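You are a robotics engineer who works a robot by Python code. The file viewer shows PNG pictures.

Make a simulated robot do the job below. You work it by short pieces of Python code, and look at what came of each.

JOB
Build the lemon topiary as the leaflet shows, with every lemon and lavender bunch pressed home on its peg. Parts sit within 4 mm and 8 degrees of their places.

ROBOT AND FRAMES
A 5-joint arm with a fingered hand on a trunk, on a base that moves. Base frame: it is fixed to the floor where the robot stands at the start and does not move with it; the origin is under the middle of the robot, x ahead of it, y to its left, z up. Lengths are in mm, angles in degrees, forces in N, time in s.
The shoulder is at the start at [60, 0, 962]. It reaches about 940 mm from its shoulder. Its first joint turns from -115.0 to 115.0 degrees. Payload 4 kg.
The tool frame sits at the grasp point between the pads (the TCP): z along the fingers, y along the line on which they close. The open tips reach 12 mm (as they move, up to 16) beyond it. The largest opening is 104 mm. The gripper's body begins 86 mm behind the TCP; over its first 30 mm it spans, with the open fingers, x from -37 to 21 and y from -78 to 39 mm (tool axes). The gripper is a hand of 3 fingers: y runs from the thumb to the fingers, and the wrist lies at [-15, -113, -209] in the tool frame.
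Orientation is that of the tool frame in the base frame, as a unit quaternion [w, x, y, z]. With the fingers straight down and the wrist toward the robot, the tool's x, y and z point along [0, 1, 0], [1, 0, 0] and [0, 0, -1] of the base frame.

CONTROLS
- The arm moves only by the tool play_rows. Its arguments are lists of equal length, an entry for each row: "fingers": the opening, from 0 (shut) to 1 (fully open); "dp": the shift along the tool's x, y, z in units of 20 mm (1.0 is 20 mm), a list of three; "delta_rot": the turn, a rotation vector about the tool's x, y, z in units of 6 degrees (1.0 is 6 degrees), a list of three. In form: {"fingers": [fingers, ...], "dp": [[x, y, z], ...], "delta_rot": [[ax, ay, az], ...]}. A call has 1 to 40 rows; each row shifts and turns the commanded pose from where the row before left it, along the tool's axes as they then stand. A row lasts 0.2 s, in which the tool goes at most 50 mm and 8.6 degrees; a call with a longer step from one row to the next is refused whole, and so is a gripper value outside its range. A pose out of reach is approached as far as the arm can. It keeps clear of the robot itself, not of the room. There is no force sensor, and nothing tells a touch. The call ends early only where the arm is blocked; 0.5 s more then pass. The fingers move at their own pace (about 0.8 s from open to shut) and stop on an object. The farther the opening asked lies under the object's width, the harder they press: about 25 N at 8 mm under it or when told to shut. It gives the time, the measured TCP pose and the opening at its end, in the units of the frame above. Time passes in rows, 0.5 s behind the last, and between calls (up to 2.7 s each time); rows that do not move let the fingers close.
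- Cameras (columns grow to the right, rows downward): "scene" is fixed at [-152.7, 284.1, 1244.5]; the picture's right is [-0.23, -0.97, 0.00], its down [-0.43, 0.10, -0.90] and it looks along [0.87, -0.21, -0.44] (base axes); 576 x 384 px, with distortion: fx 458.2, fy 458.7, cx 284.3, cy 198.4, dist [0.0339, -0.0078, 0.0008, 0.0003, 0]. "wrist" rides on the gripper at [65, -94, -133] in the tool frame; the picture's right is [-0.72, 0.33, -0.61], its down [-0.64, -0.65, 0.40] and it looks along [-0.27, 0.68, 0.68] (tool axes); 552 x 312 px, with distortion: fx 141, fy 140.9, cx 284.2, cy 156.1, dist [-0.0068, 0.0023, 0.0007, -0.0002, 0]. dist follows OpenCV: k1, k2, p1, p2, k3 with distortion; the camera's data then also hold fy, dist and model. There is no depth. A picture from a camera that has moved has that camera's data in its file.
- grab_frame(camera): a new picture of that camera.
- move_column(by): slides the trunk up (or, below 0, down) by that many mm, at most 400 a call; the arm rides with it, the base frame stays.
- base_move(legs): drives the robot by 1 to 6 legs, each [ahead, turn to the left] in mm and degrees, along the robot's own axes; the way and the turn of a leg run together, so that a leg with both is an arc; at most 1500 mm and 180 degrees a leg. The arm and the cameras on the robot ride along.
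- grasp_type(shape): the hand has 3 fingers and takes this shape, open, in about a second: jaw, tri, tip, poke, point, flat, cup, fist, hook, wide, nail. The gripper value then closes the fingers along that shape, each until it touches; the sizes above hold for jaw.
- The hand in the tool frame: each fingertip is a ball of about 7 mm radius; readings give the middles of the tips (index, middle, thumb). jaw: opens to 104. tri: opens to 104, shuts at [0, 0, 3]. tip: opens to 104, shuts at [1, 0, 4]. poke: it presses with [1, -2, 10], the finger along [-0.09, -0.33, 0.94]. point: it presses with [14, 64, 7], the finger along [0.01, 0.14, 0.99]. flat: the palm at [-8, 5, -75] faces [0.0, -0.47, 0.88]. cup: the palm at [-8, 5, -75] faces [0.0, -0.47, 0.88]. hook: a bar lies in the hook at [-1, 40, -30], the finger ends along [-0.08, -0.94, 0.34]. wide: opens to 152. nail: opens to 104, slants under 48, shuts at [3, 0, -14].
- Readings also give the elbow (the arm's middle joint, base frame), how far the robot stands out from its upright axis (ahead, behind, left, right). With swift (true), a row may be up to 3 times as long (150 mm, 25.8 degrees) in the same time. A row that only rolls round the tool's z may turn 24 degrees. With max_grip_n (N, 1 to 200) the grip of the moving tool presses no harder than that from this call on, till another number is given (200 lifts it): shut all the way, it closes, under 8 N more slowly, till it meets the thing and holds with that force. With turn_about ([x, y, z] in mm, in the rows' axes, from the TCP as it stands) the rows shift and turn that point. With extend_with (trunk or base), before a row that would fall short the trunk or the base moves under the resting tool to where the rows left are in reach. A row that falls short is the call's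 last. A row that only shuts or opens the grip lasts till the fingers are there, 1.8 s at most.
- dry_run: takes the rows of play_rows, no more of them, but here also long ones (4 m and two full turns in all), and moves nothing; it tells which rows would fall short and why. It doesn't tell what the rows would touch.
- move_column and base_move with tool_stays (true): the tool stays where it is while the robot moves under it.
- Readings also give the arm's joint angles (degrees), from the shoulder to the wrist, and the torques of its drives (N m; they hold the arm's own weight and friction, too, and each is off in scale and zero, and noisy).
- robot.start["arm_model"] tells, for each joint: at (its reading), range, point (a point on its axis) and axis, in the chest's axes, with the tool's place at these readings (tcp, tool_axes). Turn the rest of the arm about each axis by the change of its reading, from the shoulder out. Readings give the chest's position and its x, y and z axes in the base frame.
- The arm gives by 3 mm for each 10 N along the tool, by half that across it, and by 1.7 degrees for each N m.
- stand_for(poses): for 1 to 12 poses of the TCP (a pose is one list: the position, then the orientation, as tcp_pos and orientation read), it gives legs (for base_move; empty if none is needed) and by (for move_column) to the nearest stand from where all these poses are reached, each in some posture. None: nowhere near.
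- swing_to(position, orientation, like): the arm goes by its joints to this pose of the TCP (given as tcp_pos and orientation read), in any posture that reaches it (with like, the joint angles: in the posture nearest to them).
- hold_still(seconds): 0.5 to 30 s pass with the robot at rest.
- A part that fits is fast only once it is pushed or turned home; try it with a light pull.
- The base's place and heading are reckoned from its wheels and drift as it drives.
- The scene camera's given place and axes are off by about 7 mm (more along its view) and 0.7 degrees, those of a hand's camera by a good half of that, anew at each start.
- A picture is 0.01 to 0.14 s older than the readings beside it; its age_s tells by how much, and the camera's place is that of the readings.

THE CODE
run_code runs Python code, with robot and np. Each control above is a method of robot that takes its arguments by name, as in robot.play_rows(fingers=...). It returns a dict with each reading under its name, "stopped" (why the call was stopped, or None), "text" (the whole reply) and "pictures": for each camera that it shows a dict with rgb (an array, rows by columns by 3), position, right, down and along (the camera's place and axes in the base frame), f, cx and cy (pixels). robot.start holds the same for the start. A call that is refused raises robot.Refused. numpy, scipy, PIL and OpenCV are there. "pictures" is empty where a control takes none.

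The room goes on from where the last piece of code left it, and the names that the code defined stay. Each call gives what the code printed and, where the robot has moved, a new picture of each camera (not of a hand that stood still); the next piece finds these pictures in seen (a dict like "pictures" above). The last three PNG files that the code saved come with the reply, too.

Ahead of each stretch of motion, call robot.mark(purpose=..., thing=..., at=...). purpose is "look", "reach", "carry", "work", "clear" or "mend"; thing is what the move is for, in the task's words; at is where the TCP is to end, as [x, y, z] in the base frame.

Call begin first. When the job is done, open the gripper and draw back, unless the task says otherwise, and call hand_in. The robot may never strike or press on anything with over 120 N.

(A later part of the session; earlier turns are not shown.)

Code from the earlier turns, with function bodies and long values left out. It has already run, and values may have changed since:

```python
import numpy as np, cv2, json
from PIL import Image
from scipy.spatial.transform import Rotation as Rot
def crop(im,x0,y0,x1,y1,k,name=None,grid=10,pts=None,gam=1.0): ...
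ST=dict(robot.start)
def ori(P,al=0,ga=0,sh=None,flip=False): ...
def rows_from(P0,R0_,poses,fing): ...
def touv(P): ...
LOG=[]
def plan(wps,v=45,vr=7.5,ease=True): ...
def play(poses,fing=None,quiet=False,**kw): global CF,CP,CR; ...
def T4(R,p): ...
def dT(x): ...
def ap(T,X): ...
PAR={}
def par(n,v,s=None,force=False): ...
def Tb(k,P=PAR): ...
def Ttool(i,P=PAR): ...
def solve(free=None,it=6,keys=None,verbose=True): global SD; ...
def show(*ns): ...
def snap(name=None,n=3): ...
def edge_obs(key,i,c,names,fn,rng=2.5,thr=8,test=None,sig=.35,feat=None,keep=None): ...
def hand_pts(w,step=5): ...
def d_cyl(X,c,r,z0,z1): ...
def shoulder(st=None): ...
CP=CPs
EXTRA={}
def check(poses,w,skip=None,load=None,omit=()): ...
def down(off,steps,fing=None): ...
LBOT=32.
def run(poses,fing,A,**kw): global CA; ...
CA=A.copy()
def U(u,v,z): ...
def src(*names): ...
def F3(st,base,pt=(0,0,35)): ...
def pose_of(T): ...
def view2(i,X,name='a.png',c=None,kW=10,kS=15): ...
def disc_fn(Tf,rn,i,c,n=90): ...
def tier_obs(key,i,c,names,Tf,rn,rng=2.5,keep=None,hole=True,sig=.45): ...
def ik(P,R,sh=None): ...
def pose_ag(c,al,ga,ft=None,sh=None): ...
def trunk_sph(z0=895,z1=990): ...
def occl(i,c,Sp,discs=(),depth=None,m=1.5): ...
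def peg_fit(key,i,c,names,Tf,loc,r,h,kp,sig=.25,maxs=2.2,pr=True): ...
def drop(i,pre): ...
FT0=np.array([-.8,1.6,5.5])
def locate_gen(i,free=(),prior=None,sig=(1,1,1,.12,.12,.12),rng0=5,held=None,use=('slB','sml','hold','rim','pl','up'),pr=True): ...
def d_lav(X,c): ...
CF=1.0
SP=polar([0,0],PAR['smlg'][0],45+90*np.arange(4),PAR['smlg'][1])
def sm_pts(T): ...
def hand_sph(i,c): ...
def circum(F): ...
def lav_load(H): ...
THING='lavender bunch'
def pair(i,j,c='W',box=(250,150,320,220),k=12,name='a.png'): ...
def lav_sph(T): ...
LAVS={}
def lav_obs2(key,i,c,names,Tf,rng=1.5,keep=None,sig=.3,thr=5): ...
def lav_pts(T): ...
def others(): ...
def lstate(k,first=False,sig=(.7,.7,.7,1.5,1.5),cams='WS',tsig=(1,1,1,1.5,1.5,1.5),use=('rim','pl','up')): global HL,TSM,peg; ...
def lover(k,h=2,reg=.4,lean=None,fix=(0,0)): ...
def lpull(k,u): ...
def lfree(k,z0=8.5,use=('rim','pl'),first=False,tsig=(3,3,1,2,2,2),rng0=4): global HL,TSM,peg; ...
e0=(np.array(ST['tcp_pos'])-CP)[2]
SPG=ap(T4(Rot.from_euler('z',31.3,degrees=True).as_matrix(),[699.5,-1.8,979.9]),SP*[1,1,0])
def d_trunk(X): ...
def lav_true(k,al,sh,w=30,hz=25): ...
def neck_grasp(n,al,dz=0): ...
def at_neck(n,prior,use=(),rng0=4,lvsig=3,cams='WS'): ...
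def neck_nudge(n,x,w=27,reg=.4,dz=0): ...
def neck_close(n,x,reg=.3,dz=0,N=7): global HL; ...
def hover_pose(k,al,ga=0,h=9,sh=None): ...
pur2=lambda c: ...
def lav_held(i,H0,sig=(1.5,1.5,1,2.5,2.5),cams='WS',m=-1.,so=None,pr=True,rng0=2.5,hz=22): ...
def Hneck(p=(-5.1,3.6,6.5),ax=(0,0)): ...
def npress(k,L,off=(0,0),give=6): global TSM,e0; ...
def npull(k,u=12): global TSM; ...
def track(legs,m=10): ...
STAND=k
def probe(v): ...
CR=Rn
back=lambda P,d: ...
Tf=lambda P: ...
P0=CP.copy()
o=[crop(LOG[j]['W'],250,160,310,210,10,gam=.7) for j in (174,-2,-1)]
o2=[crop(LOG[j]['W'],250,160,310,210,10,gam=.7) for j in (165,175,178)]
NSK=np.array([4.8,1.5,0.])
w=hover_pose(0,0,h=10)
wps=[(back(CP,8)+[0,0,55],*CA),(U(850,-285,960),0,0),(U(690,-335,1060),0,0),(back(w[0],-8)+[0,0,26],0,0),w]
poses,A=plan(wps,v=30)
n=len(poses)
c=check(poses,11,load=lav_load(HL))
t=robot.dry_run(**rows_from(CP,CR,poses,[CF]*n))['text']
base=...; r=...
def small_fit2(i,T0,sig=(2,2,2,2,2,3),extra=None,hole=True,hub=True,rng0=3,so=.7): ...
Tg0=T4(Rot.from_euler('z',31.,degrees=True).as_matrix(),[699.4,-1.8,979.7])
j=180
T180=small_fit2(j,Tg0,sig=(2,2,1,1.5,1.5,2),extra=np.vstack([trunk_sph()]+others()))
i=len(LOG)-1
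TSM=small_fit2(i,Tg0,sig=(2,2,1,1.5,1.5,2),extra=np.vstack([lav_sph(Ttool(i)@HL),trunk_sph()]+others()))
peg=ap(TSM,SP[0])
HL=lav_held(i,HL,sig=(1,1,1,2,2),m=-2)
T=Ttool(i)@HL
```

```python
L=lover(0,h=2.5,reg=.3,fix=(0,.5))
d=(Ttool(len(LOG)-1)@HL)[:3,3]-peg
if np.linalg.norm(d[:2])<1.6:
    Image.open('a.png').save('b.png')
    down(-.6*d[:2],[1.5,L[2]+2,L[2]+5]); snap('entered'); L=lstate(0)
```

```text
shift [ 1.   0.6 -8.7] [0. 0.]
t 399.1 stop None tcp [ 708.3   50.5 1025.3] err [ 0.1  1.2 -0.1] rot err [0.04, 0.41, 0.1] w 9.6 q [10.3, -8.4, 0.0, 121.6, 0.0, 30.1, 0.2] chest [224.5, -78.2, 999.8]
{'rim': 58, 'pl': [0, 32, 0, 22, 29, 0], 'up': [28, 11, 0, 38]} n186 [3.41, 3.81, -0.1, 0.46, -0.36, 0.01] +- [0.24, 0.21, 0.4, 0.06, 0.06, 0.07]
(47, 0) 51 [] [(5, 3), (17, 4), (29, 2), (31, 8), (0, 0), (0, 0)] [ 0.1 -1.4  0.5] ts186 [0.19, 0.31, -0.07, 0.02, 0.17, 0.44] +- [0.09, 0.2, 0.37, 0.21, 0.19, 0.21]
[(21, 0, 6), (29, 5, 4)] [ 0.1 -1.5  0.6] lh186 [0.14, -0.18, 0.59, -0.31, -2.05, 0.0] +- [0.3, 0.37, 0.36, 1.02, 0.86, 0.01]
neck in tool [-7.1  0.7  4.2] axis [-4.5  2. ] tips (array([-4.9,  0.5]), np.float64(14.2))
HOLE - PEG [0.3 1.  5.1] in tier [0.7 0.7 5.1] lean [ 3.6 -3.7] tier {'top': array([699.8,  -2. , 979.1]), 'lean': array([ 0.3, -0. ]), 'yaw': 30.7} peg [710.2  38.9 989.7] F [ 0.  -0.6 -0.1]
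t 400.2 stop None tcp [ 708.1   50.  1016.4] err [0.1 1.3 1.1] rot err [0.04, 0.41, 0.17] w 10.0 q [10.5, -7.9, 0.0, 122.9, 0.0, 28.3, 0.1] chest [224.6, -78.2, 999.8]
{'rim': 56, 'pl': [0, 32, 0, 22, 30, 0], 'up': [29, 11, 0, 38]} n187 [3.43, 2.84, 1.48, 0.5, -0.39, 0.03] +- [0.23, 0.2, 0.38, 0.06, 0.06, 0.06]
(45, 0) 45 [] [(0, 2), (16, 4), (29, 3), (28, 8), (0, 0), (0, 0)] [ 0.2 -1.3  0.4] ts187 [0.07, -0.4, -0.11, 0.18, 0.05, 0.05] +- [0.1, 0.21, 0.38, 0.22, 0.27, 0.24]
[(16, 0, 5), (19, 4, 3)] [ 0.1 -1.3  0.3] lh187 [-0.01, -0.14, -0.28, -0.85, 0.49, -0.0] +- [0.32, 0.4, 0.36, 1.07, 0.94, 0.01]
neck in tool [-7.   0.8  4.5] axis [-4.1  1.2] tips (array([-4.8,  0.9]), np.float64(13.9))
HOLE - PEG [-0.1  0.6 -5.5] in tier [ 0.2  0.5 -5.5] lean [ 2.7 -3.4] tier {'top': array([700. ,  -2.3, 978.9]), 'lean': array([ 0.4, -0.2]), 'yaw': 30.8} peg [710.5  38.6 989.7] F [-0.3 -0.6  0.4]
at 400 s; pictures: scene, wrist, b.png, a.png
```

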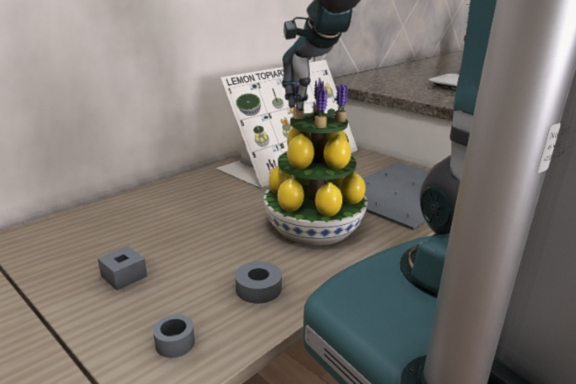

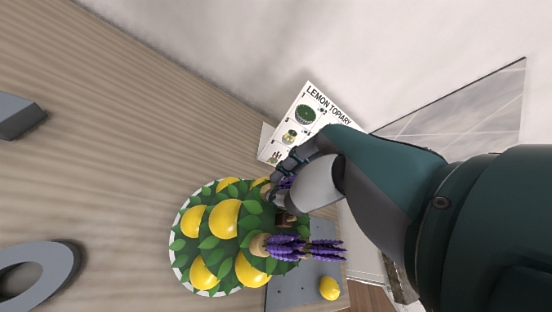

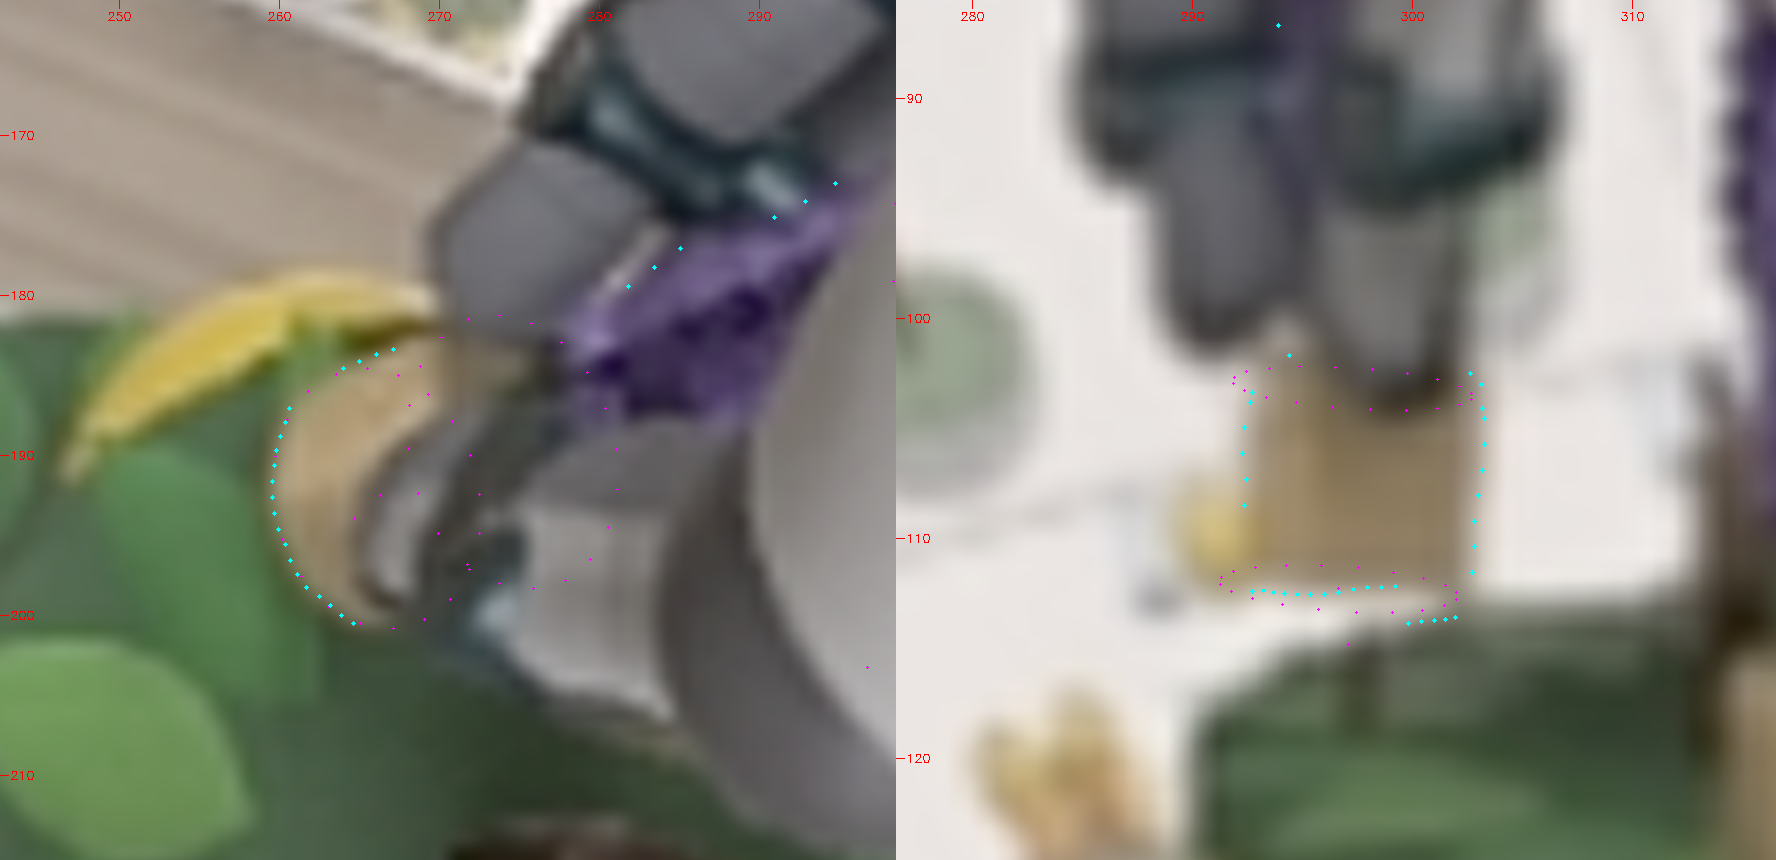

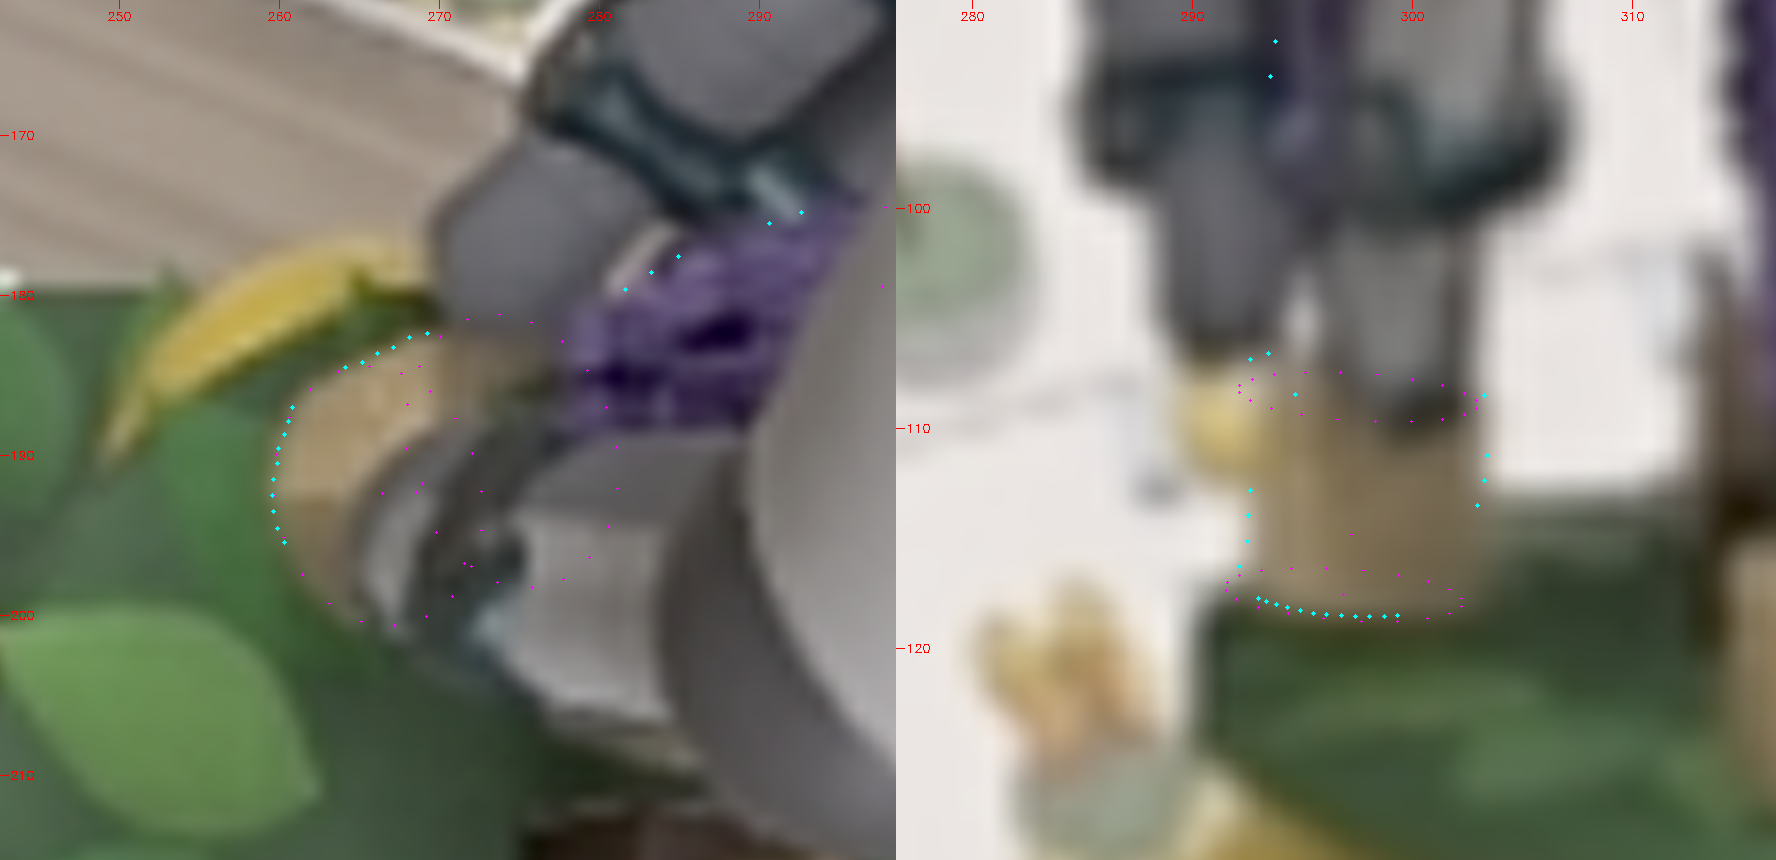

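```python
L=npress(0,L,off=(-.7,1.),give=6.8)
Image.open('a.png').save('c.png')
if L[2]<-9.6:
    g=(np.array(ST['tcp_pos'])-CP)[2]-e0
    L=npull(0,g+4.8); pair(-2,-1,'S',(285,80,355,150),12,'b.png')
```

```text
D 15.810015344392337
t 401.7 stop None tcp [ 708.    50.3 1006.8] err [0.7 0.6 7.3] rot err [0.19, -0.31, 0.18] w 9.4 q [10.3, -7.5, 0.0, 124.1, 0.0, 26.1, 0.2] chest [225.3, -78.8, 1001.2]
give 6.2 [[6.3, 8.1, 2.6], [-10.6, 13.5, 4.2], [1.2, -11.9, 2.5]] F [6.7 3.6 9.9]
{'rim': 51, 'pl': [0, 33, 0, 23, 30, 0]} n188 [3.76, 2.17, 0.82, 0.45, -0.39, -0.07] +- [0.27, 0.26, 0.44, 0.07, 0.07, 0.07]
(41, 0) 42 [] [(2, 2), (17, 4), (22, 3), (27, 8), (0, 0), (0, 0)] [ 0.4 -0.9  0.6] ts188 [-1.38, -1.4, -0.17, -0.3, -0.24, -0.0] +- [0.09, 0.23, 0.41, 0.21, 0.28, 0.23]
[(11, 0, 4), (7, 4, 7)] [ 0.3 -1.3  0.6] lh188 [0.1, 0.04, -0.03, -0.2, 0.29, -0.0] +- [0.54, 0.57, 0.67, 1.74, 1.79, 0.01]
neck in tool [-6.   1.2  1.6] axis [3.1 1.4] tips (array([-5.5,  0.4]), np.float64(14.0))
in tier [  0.3  -0.1 -10.4] lean [0.9 3.6] {'top': array([699.9,  -2.7, 979.3]), 'lean': array([0.6, 1.9]), 'yaw': 30.8}
t 402.7 stop None tcp [ 707.5   49.5 1011.1] err [ 0.2 -0.2  0.6] rot err [0.06, 0.25, -0.07] w 9.0 q [10.3, -7.9, 0.0, 123.6, 0.0, 27.5, 0.2] chest [225.3, -80.2, 1000.7]
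give -0.5 [[6.2, 9.7, 4.5], [-10.5, 12.2, 4.5], [-0.3, -13.3, 2.7]] F [ 1.6 -0.1 -1.7]
{'rim': 52, 'pl': [0, 32, 0, 23, 30, 0]} n189 [3.81, 2.17, 1.2, 0.38, -0.39, -0.15] +- [0.27, 0.27, 0.45, 0.07, 0.07, 0.07]
(44, 0) 45 [] [(0, 0), (17, 3), (22, 4), (29, 8), (0, 0), (0, 0)] [ 0.3 -1.3  0.7] ts189 [0.66, 0.42, -0.12, 0.26, 0.41, 1.64] +- [0.1, 0.24, 0.43, 0.21, 0.24, 0.27]
[(13, 0, 6), (10, 3, 5)] [ 0.2 -1.7  0.7] lh189 [0.4, -0.45, -0.4, 0.94, 1.03, -0.0] +- [0.47, 0.58, 0.54, 1.61, 1.46, 0.01]
neck in tool [-7.7  1.3  4.1] axis [-1.2  1.9] tips (array([-3.8,  0.1]), np.float64(13.8))
in tier [  0.4   0.1 -10.5] lean [ 2.7 -0.4] {'top': array([699.9,  -3.5, 979.3]), 'lean': array([ 0.4, -0.5]), 'yaw': 32.4}
tier at the peg [709.1  37.7 979.6]
at 403 s; pictures: scene, wrist, c.png, a.png, b.png
```

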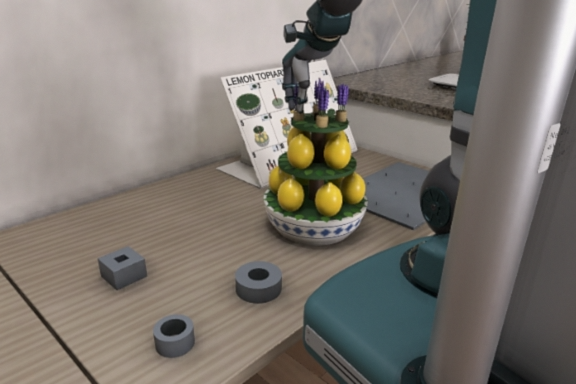

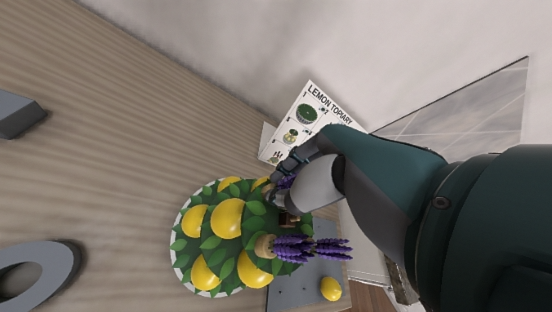

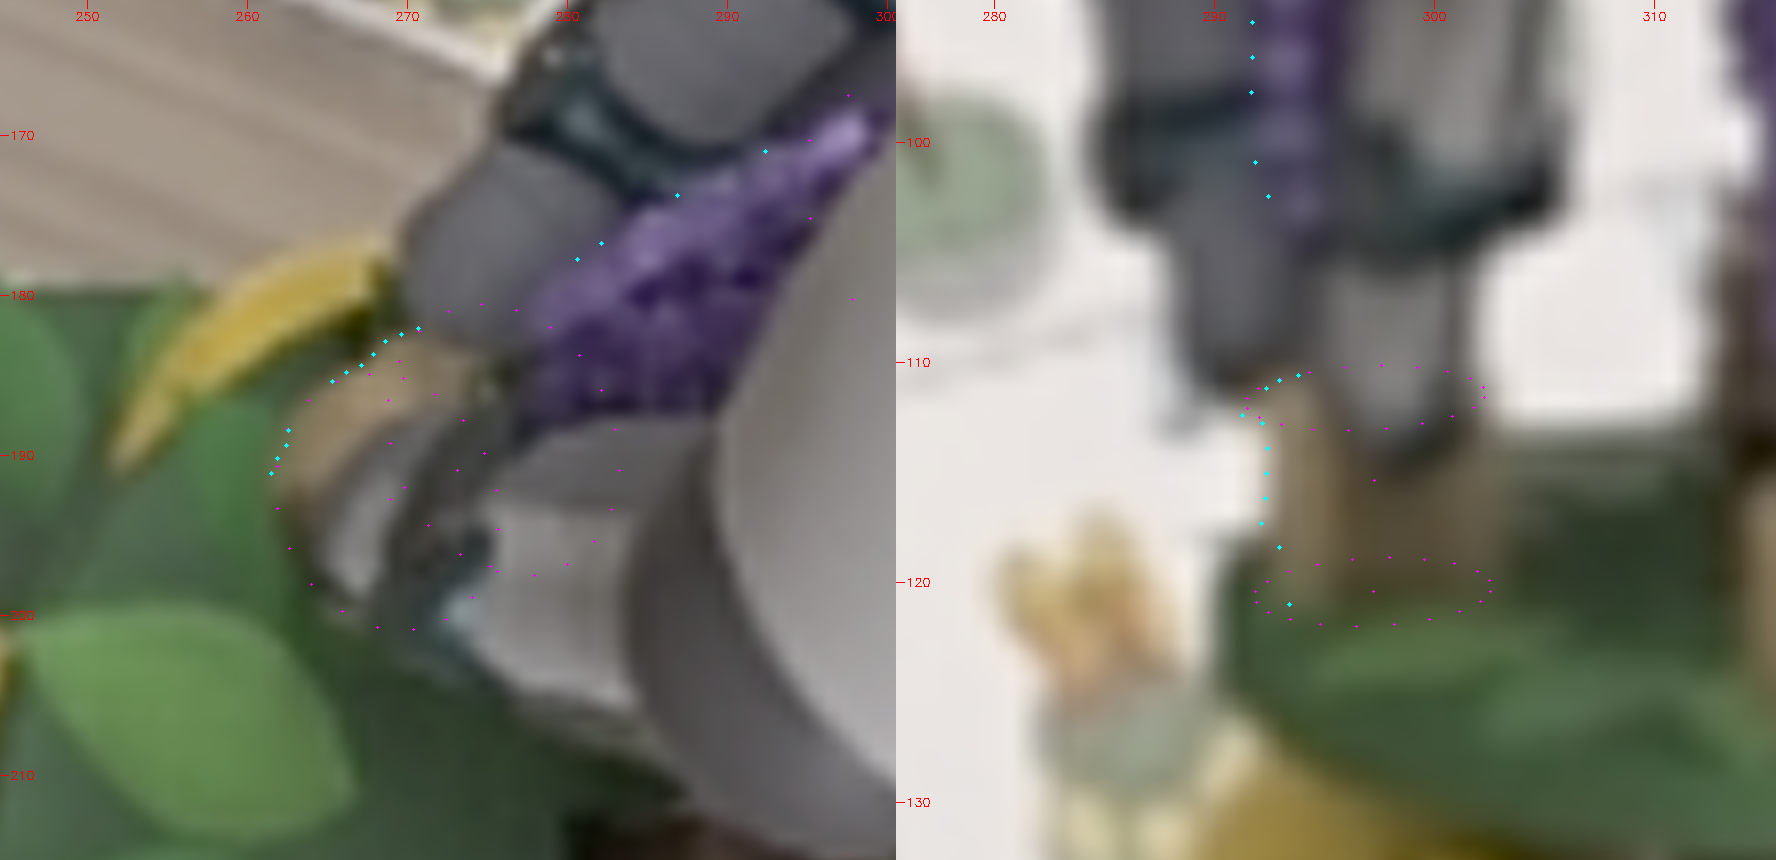

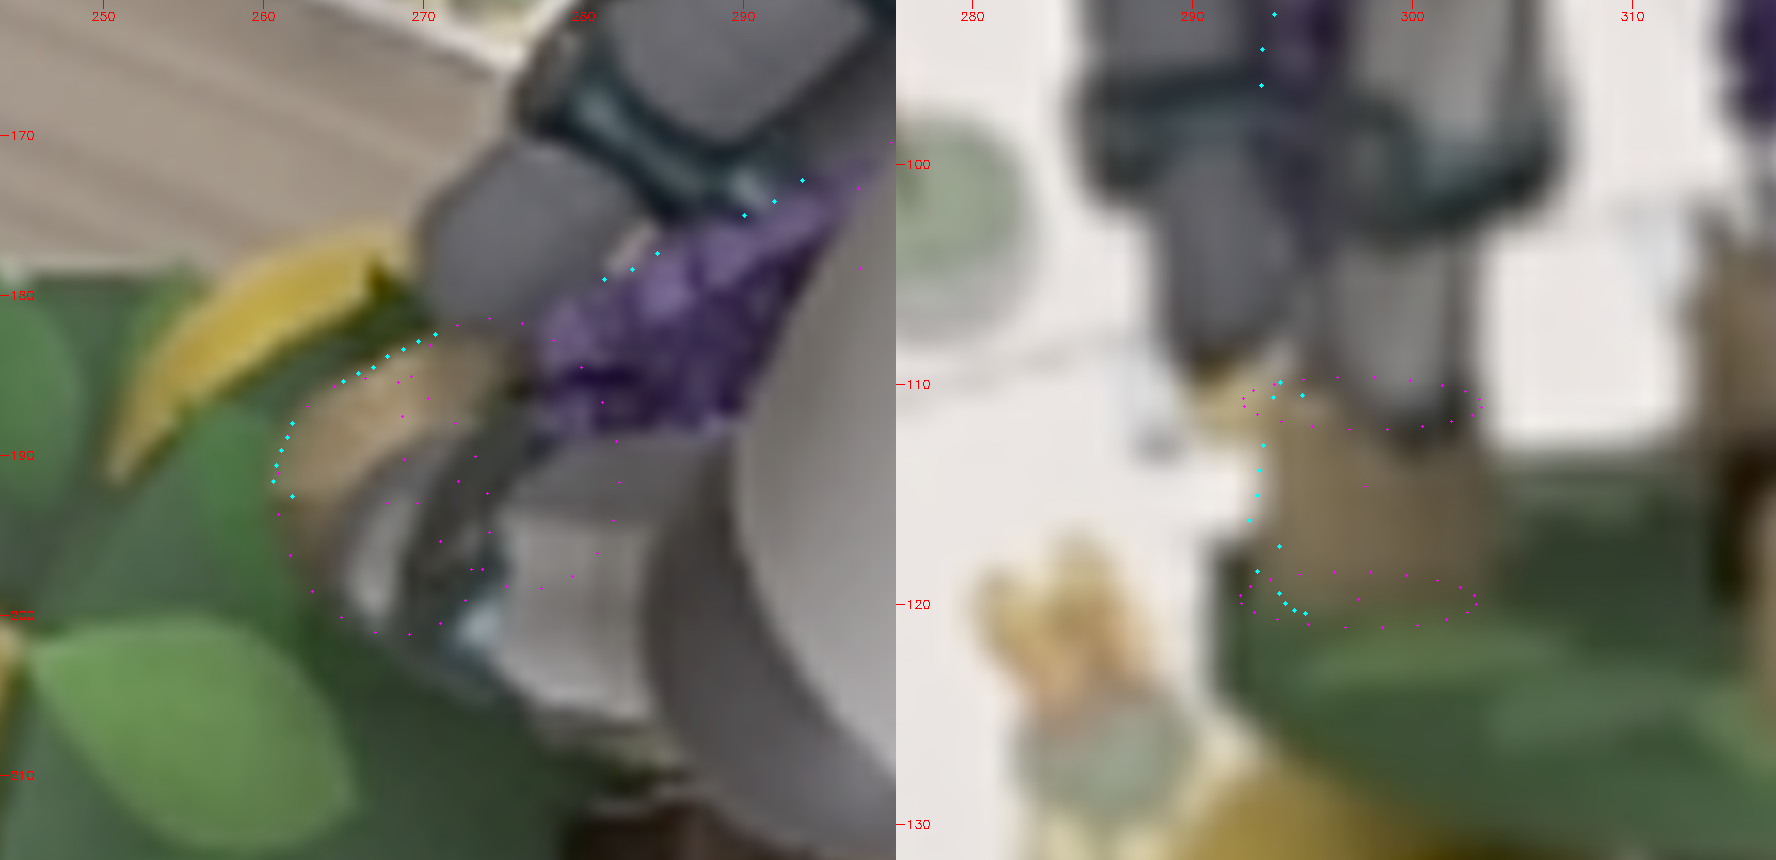

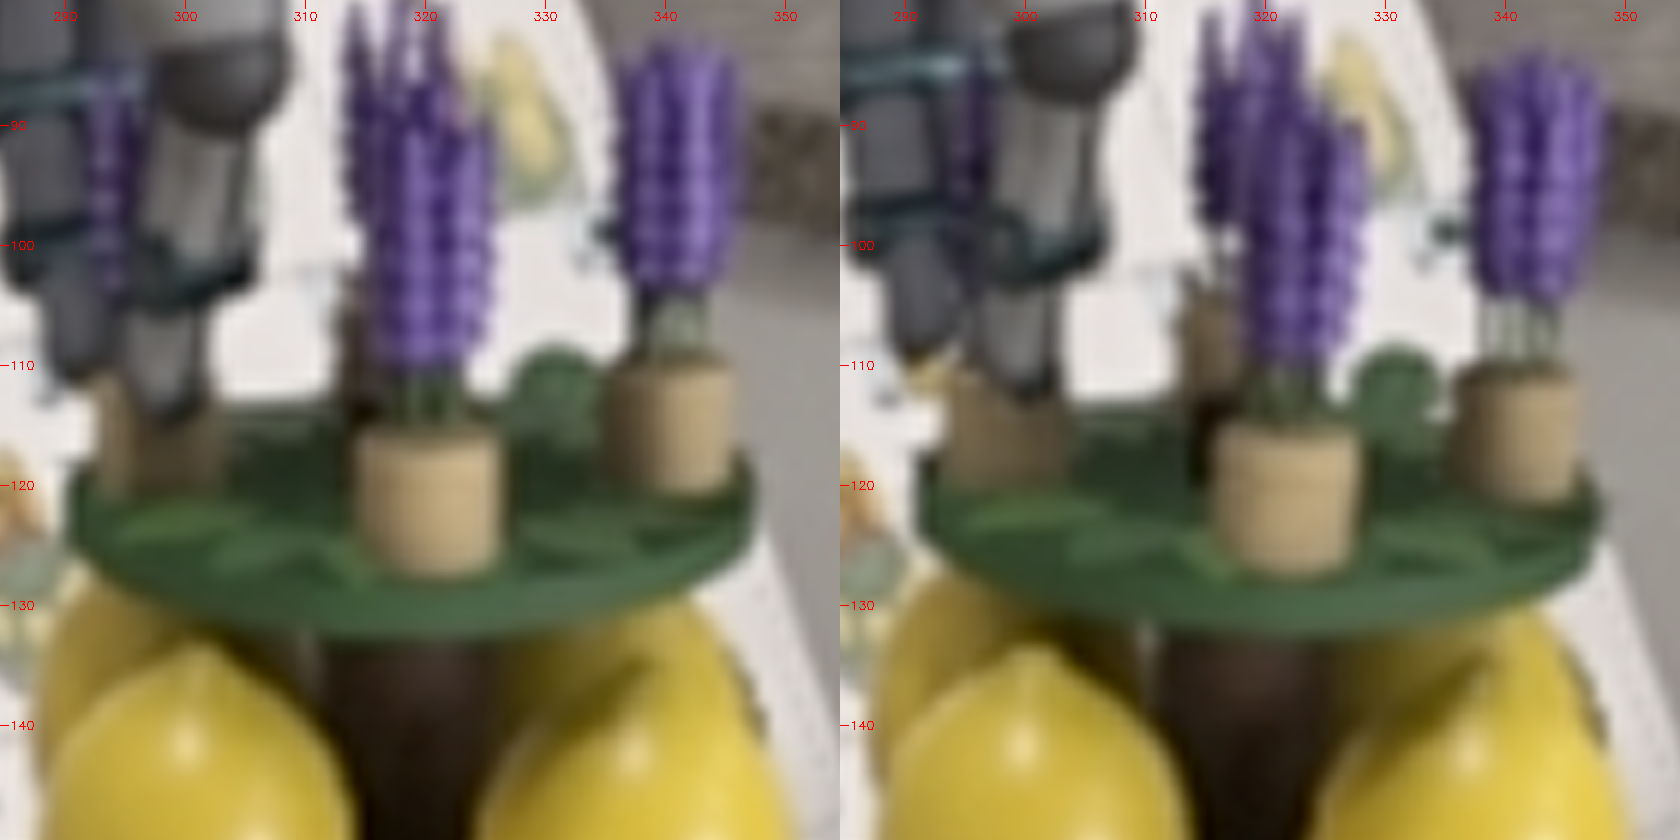

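```python
r=down([0,.4],[-1.5,-3]); snap('pulled more'); print('give',round((np.array(r['tcp_pos'])-CP)[2]-e0,1),r['fingertips'],'F',F3(ST,base,(0,0,5))[0])
TSM=T4(np.eye(3),[0,0,1])@TSM
L=lfree(0,z0=9.8,tsig=(2,2,2,2.5,2.5,1.5),rng0=4); print('tier at the peg',ap(TSM,SP[0]*[1,1,0])); pair(-2,-1,'S',(285,80,355,150),12,'b.png')
```

```text
t 403.6 stop None tcp [ 707.7   51.5 1016. ] err [0.4 1.4 2.5] rot err [0.22, 0.27, -0.23] w 8.2 q [10.2, -8.0, 0.0, 123.0, 0.0, 28.1, 0.3] chest [225.3, -80.2, 1000.7]
give 1.4 [[6.4, 9.0, 4.4], [-10.5, 12.2, 4.5], [-0.3, -13.3, 2.7]] F [ 0.9 -0.6 -2.8]
{'rim': 51, 'pl': [0, 33, 0, 22, 29, 0]} n190 [3.22, 2.36, 1.38, 0.31, -0.4, -0.23] +- [0.28, 0.27, 0.47, 0.07, 0.07, 0.07]
(43, 0) 49 [] [(0, 0), (16, 4), (24, 3), (28, 8), (0, 0), (0, 0)] [ 0.5 -1.1  0.6] ts190 [0.74, 0.46, -0.14, 0.87, -1.15, -0.41] +- [0.1, 0.23, 0.43, 0.21, 0.23, 0.27]
[(13, 0, 7), (13, 5, 6)] [ 0.4 -1.3  0.6] lh190 [0.36, -0.42, -0.25, 1.48, 1.31, 0.0] +- [0.45, 0.55, 0.51, 1.55, 1.39, 0.01]
neck in tool [-9.3  1.8  5.9] axis [-2.8  1.6] tips (array([-4.1, -0. ]), np.float64(13.8))
in tier [  0.8  -0.6 -10.4] lean [ 2.6 -2.2] {'top': array([700.3,  -2.7, 980.1]), 'lean': array([-0.1, -1.9]), 'yaw': 32.0}
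tier at the peg [709.8  38.4 981.5]
at 404 s; pictures: scene, wrist, a.png, b.png
```

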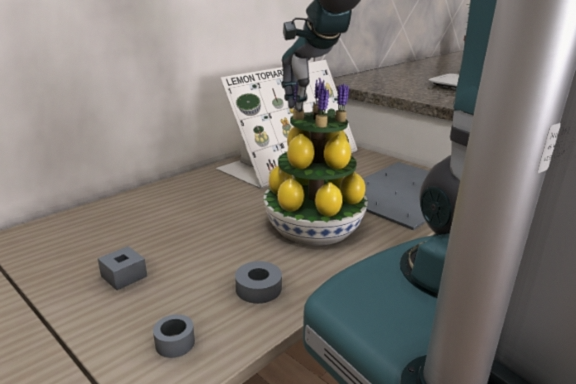

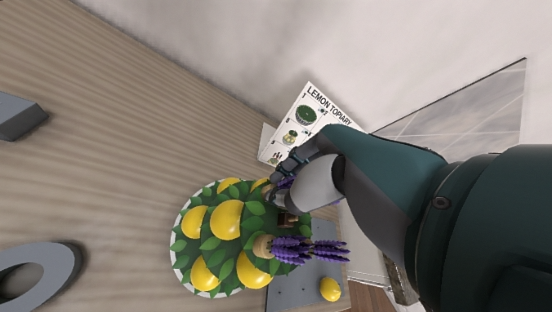

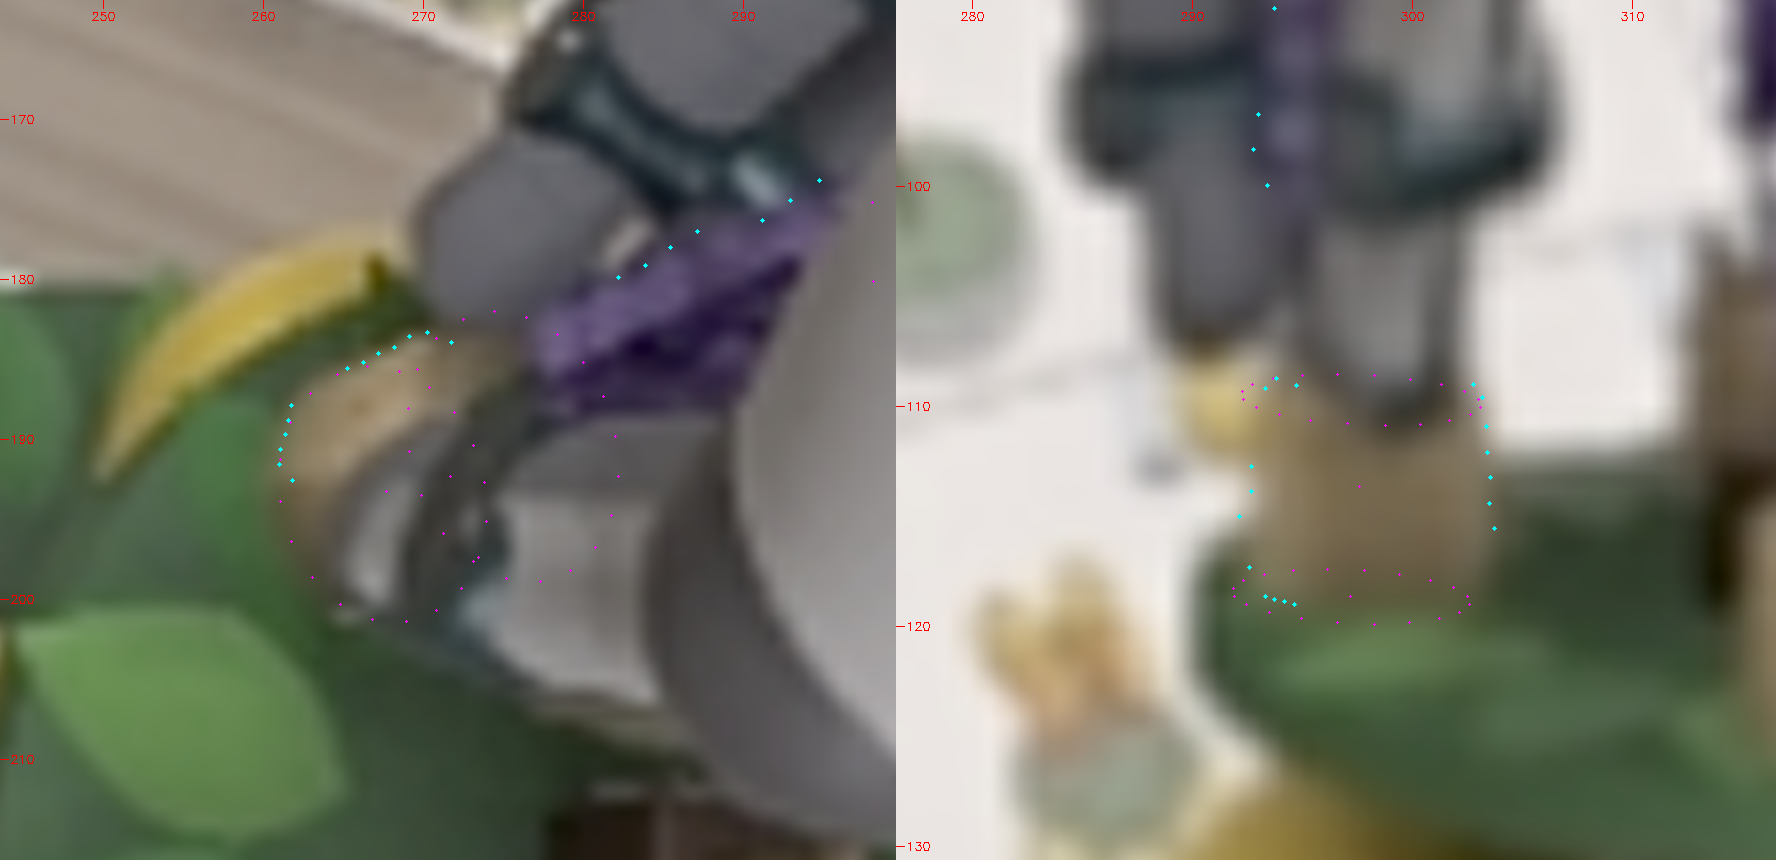

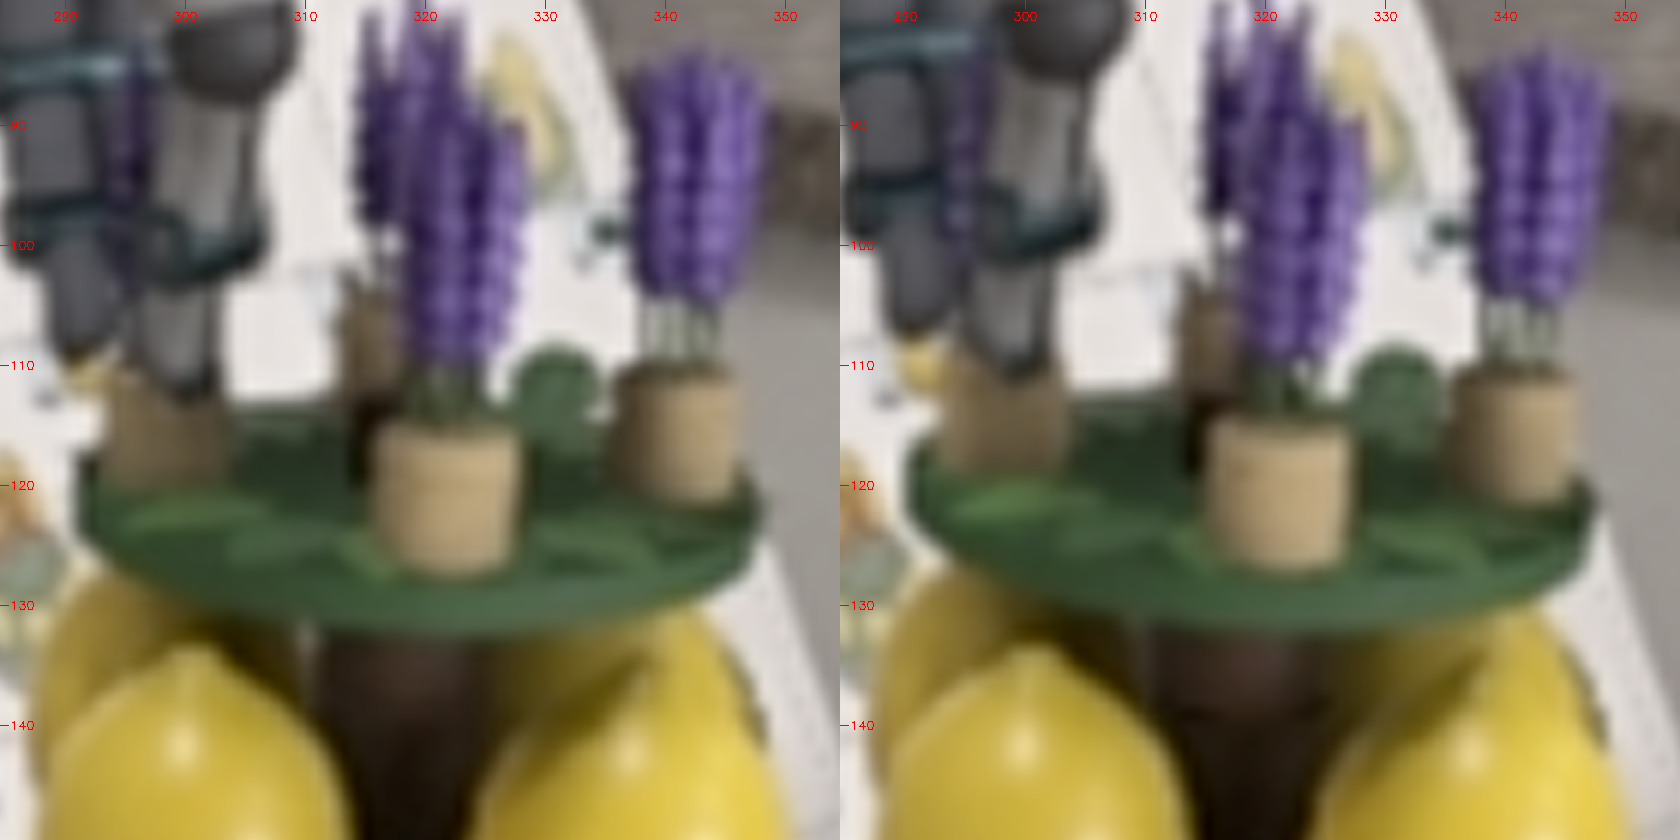

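```python
LAVS[0]=T4(np.eye(3),SPG[0]); EXTRA['on0']=lambda X:d_lav(X,SPG[0])
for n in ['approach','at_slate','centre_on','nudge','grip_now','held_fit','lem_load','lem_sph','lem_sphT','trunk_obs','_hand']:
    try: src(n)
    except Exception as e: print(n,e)
print(LBOT,FT0,PAR['L9'],[ (k,PAR[k]) for k in PAR if k in('lemg','shape','lsh','prof')])
print([(j,d['name'],d['st']['grip_width'],d['st']['fingertips']) for j,d in enumerate(LOG) if 'gripped' in d['name'] and 'lemon' in d['name']])
```

```text
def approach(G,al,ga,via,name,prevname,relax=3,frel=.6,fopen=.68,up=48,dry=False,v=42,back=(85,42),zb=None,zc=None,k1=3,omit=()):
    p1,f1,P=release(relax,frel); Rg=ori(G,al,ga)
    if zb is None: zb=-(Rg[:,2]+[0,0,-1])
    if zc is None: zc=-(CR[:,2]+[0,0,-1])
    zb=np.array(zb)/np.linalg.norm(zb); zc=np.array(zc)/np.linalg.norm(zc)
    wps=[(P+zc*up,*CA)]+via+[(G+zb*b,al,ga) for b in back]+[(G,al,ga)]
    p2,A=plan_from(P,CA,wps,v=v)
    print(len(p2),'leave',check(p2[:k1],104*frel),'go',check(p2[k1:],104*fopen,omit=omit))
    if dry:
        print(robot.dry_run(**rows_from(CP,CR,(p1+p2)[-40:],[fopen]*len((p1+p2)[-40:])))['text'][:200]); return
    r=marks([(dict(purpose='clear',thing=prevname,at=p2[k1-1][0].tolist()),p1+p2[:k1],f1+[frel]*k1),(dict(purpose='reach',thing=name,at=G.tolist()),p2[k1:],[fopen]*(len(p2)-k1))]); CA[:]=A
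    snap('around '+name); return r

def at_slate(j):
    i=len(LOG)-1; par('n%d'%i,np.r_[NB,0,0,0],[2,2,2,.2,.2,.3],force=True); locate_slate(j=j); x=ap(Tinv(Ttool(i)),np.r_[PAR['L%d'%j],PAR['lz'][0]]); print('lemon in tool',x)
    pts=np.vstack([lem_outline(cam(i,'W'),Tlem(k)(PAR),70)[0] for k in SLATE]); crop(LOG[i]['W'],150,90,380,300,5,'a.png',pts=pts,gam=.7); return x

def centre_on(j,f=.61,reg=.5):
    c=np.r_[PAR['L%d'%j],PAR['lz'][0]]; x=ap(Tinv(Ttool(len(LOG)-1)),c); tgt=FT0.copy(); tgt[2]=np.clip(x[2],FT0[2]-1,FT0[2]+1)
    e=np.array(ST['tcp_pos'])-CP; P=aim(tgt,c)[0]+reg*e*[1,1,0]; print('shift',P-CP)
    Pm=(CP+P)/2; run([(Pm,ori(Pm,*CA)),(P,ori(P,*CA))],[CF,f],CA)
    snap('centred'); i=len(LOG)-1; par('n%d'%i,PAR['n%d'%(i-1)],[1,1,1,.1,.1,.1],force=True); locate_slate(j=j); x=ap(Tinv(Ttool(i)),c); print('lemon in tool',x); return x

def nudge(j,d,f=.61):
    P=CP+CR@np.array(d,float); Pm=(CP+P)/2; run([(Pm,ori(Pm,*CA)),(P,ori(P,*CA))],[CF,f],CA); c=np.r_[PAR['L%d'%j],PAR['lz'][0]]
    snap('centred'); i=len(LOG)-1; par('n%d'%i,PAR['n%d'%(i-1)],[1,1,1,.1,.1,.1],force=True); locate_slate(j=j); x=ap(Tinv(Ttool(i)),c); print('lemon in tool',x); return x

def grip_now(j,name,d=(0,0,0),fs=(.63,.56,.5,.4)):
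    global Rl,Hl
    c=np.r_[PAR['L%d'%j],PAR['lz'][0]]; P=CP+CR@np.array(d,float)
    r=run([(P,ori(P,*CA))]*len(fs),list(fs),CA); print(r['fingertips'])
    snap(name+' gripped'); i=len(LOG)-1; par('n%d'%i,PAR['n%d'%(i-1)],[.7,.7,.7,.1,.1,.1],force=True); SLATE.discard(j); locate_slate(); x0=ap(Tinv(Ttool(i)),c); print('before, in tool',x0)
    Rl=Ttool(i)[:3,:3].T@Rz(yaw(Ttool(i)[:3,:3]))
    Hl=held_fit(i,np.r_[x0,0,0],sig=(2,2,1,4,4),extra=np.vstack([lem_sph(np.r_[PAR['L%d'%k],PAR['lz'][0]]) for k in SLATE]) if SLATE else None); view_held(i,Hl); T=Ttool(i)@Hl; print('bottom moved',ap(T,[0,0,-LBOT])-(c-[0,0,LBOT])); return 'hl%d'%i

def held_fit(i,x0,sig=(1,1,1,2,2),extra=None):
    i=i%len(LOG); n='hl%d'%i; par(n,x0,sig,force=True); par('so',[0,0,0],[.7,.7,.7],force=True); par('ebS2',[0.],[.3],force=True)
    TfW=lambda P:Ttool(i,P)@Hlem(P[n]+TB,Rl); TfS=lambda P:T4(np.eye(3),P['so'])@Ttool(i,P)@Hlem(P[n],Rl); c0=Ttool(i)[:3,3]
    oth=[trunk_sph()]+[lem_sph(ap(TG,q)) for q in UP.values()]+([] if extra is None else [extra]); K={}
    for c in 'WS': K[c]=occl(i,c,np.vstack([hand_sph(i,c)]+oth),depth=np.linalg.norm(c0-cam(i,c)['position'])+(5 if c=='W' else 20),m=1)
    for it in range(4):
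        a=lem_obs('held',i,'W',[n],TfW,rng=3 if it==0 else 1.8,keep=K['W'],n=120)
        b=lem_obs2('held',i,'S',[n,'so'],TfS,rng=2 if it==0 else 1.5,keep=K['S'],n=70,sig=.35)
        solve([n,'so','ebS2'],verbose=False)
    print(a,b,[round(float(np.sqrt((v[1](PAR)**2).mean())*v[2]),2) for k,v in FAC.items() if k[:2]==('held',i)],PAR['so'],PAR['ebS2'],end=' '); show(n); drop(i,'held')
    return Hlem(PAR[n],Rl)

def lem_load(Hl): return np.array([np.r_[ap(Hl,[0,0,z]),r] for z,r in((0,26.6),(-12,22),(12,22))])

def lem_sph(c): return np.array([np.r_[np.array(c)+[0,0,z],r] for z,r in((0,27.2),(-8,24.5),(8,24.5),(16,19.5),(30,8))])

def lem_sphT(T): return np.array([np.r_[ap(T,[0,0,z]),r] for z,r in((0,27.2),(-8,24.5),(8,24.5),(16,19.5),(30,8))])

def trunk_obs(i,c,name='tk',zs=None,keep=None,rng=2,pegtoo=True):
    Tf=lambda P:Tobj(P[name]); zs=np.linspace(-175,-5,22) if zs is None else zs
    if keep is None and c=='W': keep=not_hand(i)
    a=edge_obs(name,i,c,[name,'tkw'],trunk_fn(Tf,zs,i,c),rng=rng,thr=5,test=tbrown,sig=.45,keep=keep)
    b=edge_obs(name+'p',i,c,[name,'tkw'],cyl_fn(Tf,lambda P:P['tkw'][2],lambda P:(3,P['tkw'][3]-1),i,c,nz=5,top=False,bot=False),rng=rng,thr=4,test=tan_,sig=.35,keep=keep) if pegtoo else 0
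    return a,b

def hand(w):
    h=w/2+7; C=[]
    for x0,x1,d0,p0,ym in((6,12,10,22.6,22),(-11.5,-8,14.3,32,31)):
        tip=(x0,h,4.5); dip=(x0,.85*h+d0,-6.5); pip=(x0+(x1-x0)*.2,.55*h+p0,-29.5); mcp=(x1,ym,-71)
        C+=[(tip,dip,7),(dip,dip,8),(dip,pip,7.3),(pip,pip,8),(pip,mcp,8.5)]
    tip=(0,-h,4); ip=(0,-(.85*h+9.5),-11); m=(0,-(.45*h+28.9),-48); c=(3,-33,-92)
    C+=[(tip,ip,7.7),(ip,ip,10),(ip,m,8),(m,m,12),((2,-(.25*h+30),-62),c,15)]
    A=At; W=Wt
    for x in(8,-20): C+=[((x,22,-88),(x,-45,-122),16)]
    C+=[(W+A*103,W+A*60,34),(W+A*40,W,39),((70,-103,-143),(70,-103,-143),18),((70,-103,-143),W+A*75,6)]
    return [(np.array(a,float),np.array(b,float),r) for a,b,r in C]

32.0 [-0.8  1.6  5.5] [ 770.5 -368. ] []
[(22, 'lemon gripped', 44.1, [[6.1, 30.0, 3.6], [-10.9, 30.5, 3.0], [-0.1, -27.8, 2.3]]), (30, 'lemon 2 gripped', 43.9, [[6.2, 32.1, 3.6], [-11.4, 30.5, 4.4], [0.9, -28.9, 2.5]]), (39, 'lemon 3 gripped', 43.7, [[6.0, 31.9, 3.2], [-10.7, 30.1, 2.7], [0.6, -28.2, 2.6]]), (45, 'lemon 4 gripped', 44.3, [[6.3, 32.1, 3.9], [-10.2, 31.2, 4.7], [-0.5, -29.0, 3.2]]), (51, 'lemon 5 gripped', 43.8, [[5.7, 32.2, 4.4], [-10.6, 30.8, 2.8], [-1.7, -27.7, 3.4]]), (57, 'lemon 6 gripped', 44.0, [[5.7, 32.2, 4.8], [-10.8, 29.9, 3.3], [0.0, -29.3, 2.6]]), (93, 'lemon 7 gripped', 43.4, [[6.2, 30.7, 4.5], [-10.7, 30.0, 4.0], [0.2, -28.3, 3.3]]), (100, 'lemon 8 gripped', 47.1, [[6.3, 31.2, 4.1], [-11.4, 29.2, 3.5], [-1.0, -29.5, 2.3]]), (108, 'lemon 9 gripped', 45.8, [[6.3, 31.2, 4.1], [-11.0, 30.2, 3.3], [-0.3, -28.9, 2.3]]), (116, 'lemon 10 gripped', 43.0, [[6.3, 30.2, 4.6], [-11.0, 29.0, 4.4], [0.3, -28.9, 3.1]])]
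at 404 s; pictures: none, as the robot has not moved
```

```python
Tnow=T4(Rot.from_euler('z',31.3,degrees=True).as_matrix(),[699.8,-2.2,979.5]); BP=ap(Tnow,SP*[1,1,0]); LC=np.array([700.3,-2.,996+32.])
def d_fl(X,c): return np.minimum(d_cyl(X,c,11,c[2]+28,c[2]+62),d_cyl(X,c,9.5,c[2]+25,c[2]+71))
def top_score(al,ga,sh,w,dz=0,ft=None):
    ft=FT0 if ft is None else ft
    P,R=pose_ag(LC+[0,0,dz],al,ga,ft=ft,sh=sh); Rw=Tb(STAND)[:3,:3]@R; H=hand_pts(w,3); Pw=LC+[0,0,dz]-Rw@ft; out=[]
    for up in (0,8,16,28):
        X=H[:,:3]@Rw.T+Pw+[0,0,up]; out.append([(d_fl(X,c)-H[:,3]).min() for c in BP])
    return np.min(out,0).round(1),round(np.degrees(np.arctan2(Rw[1,1],Rw[0,1]))-31.3,1),ik(P,R,sh)
sh=shoulder()
for ga in (0,10,20):
    for al in (0,5,8,10,12,14,17):
        print(ga,al,*top_score(al,ga,sh,46)[:2],top_score(al,ga,sh,56)[0])
for v in(-330,-356,-380):
    sh2=U(130,v,1000); print(v,[ (al,*top_score(al,0,sh2,46)[:2]) for al in(-3,0,3)])
```

```text
0 0 [ 18.   -6.   25.4 -14.8] -25.5 [ 20.3  -6.3  27.6 -14. ]
0 5 [ 21.7  -8.8  28.2 -14.9] -32.8 [ 24.5 -10.1  30.6 -15.4]
0 8 [ 23.9 -10.4  28.8 -12.1] -37.0 [ 26.8 -12.3  32.4 -12.2]
0 10 [ 25.2 -11.3  27.5 -10.8] -39.8 [ 28.3 -13.6  31.2 -11.4]
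0 12 [ 26.5 -12.2  26.2  -9.4] -42.5 [ 29.7 -14.9  29.8 -11.3]
0 14 [ 27.8 -12.8  25.  -10.6] -45.1 [ 31.1 -16.1  28.5 -13.3]
0 17 [ 29.6 -13.5  23.2 -11.2] -48.8 [ 33.  -16.5  26.5 -14.9]
10 0 [ 17.9  -4.5  25.  -16.4] -25.5 [ 20.2  -5.9  27.  -14.4]
10 5 [ 22.8  -7.8  28.5 -15.5] -35.1 [ 25.6  -9.8  30.9 -15. ]
10 8 [ 25.5  -9.1  26.7 -11. ] -40.6 [ 28.5 -11.5  30.3 -11.2]
10 10 [ 27.2  -9.7  25.  -12.7] -44.1 [ 30.4 -11.8  28.5 -14.1]
10 12 [ 28.8 -10.1  23.4 -14.6] -47.4 [ 32.1 -11.4  26.7 -16.3]
10 14 [ 30.2 -10.2  21.8 -14.5] -50.5 [ 33.1 -10.9  25.  -16.9]
10 17 [ 28.3 -10.1  19.7 -13.3] -54.9 [ 30.9 -10.3  22.6 -15.9]
20 0 [ 17.5  -1.5  24.1 -16.4] -25.5 [ 19.5  -4.   25.8 -14.2]
20 5 [ 24.6  -5.1  26.1 -11.9] -40.1 [ 27.4  -8.1  29.5 -11.9]
20 8 [ 28.3  -4.9  22.2 -15.8] -48.0 [ 31.4  -7.9  25.3 -16.6]
20 10 [ 28.2  -4.1  19.9 -16. ] -52.8 [ 30.7  -7.2  22.7 -18.7]
20 12 [ 26.3  -2.9  17.7 -14. ] -57.1 [ 28.6  -6.1  20.3 -15.7]
20 14 [ 24.6  -2.4  15.8 -11.6] -61.0 [ 26.7  -4.3  18.1 -12.5]
20 17 [22.3 -1.9 13.4 -8. ] -66.0 [24.1 -2.4 15.3 -8.2]
-330 [(-3, array([ 4.1,  7. , 12.4,  0.2]), np.float64(-1.9)), (0, array([ 7.4,  5.1, 14.3, -3.3]), np.float64(-6.3)), (3, array([10.6,  3.2, 16.1, -6.9]), np.float64(-10.7))]
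-356 [(-3, array([ 2.2,  9. , 10.5,  1.8]), np.float64(1.3)), (0, array([ 5.5,  7.1, 12.3, -1.1]), np.float64(-3.1)), (3, array([ 8.7,  5.2, 14.1, -4.7]), np.float64(-7.5))]
-380 [(-3, array([ 0.4, 10.8,  8.6,  3.2]), np.float64(4.2)), (0, array([ 3.7,  8.9, 10.5,  0.9]), np.float64(-0.2)), (3, array([ 6.9,  7.1, 12.3, -2.6]), np.float64(-4.5))]
at 404 s; pictures: none, as the robot has not moved
```

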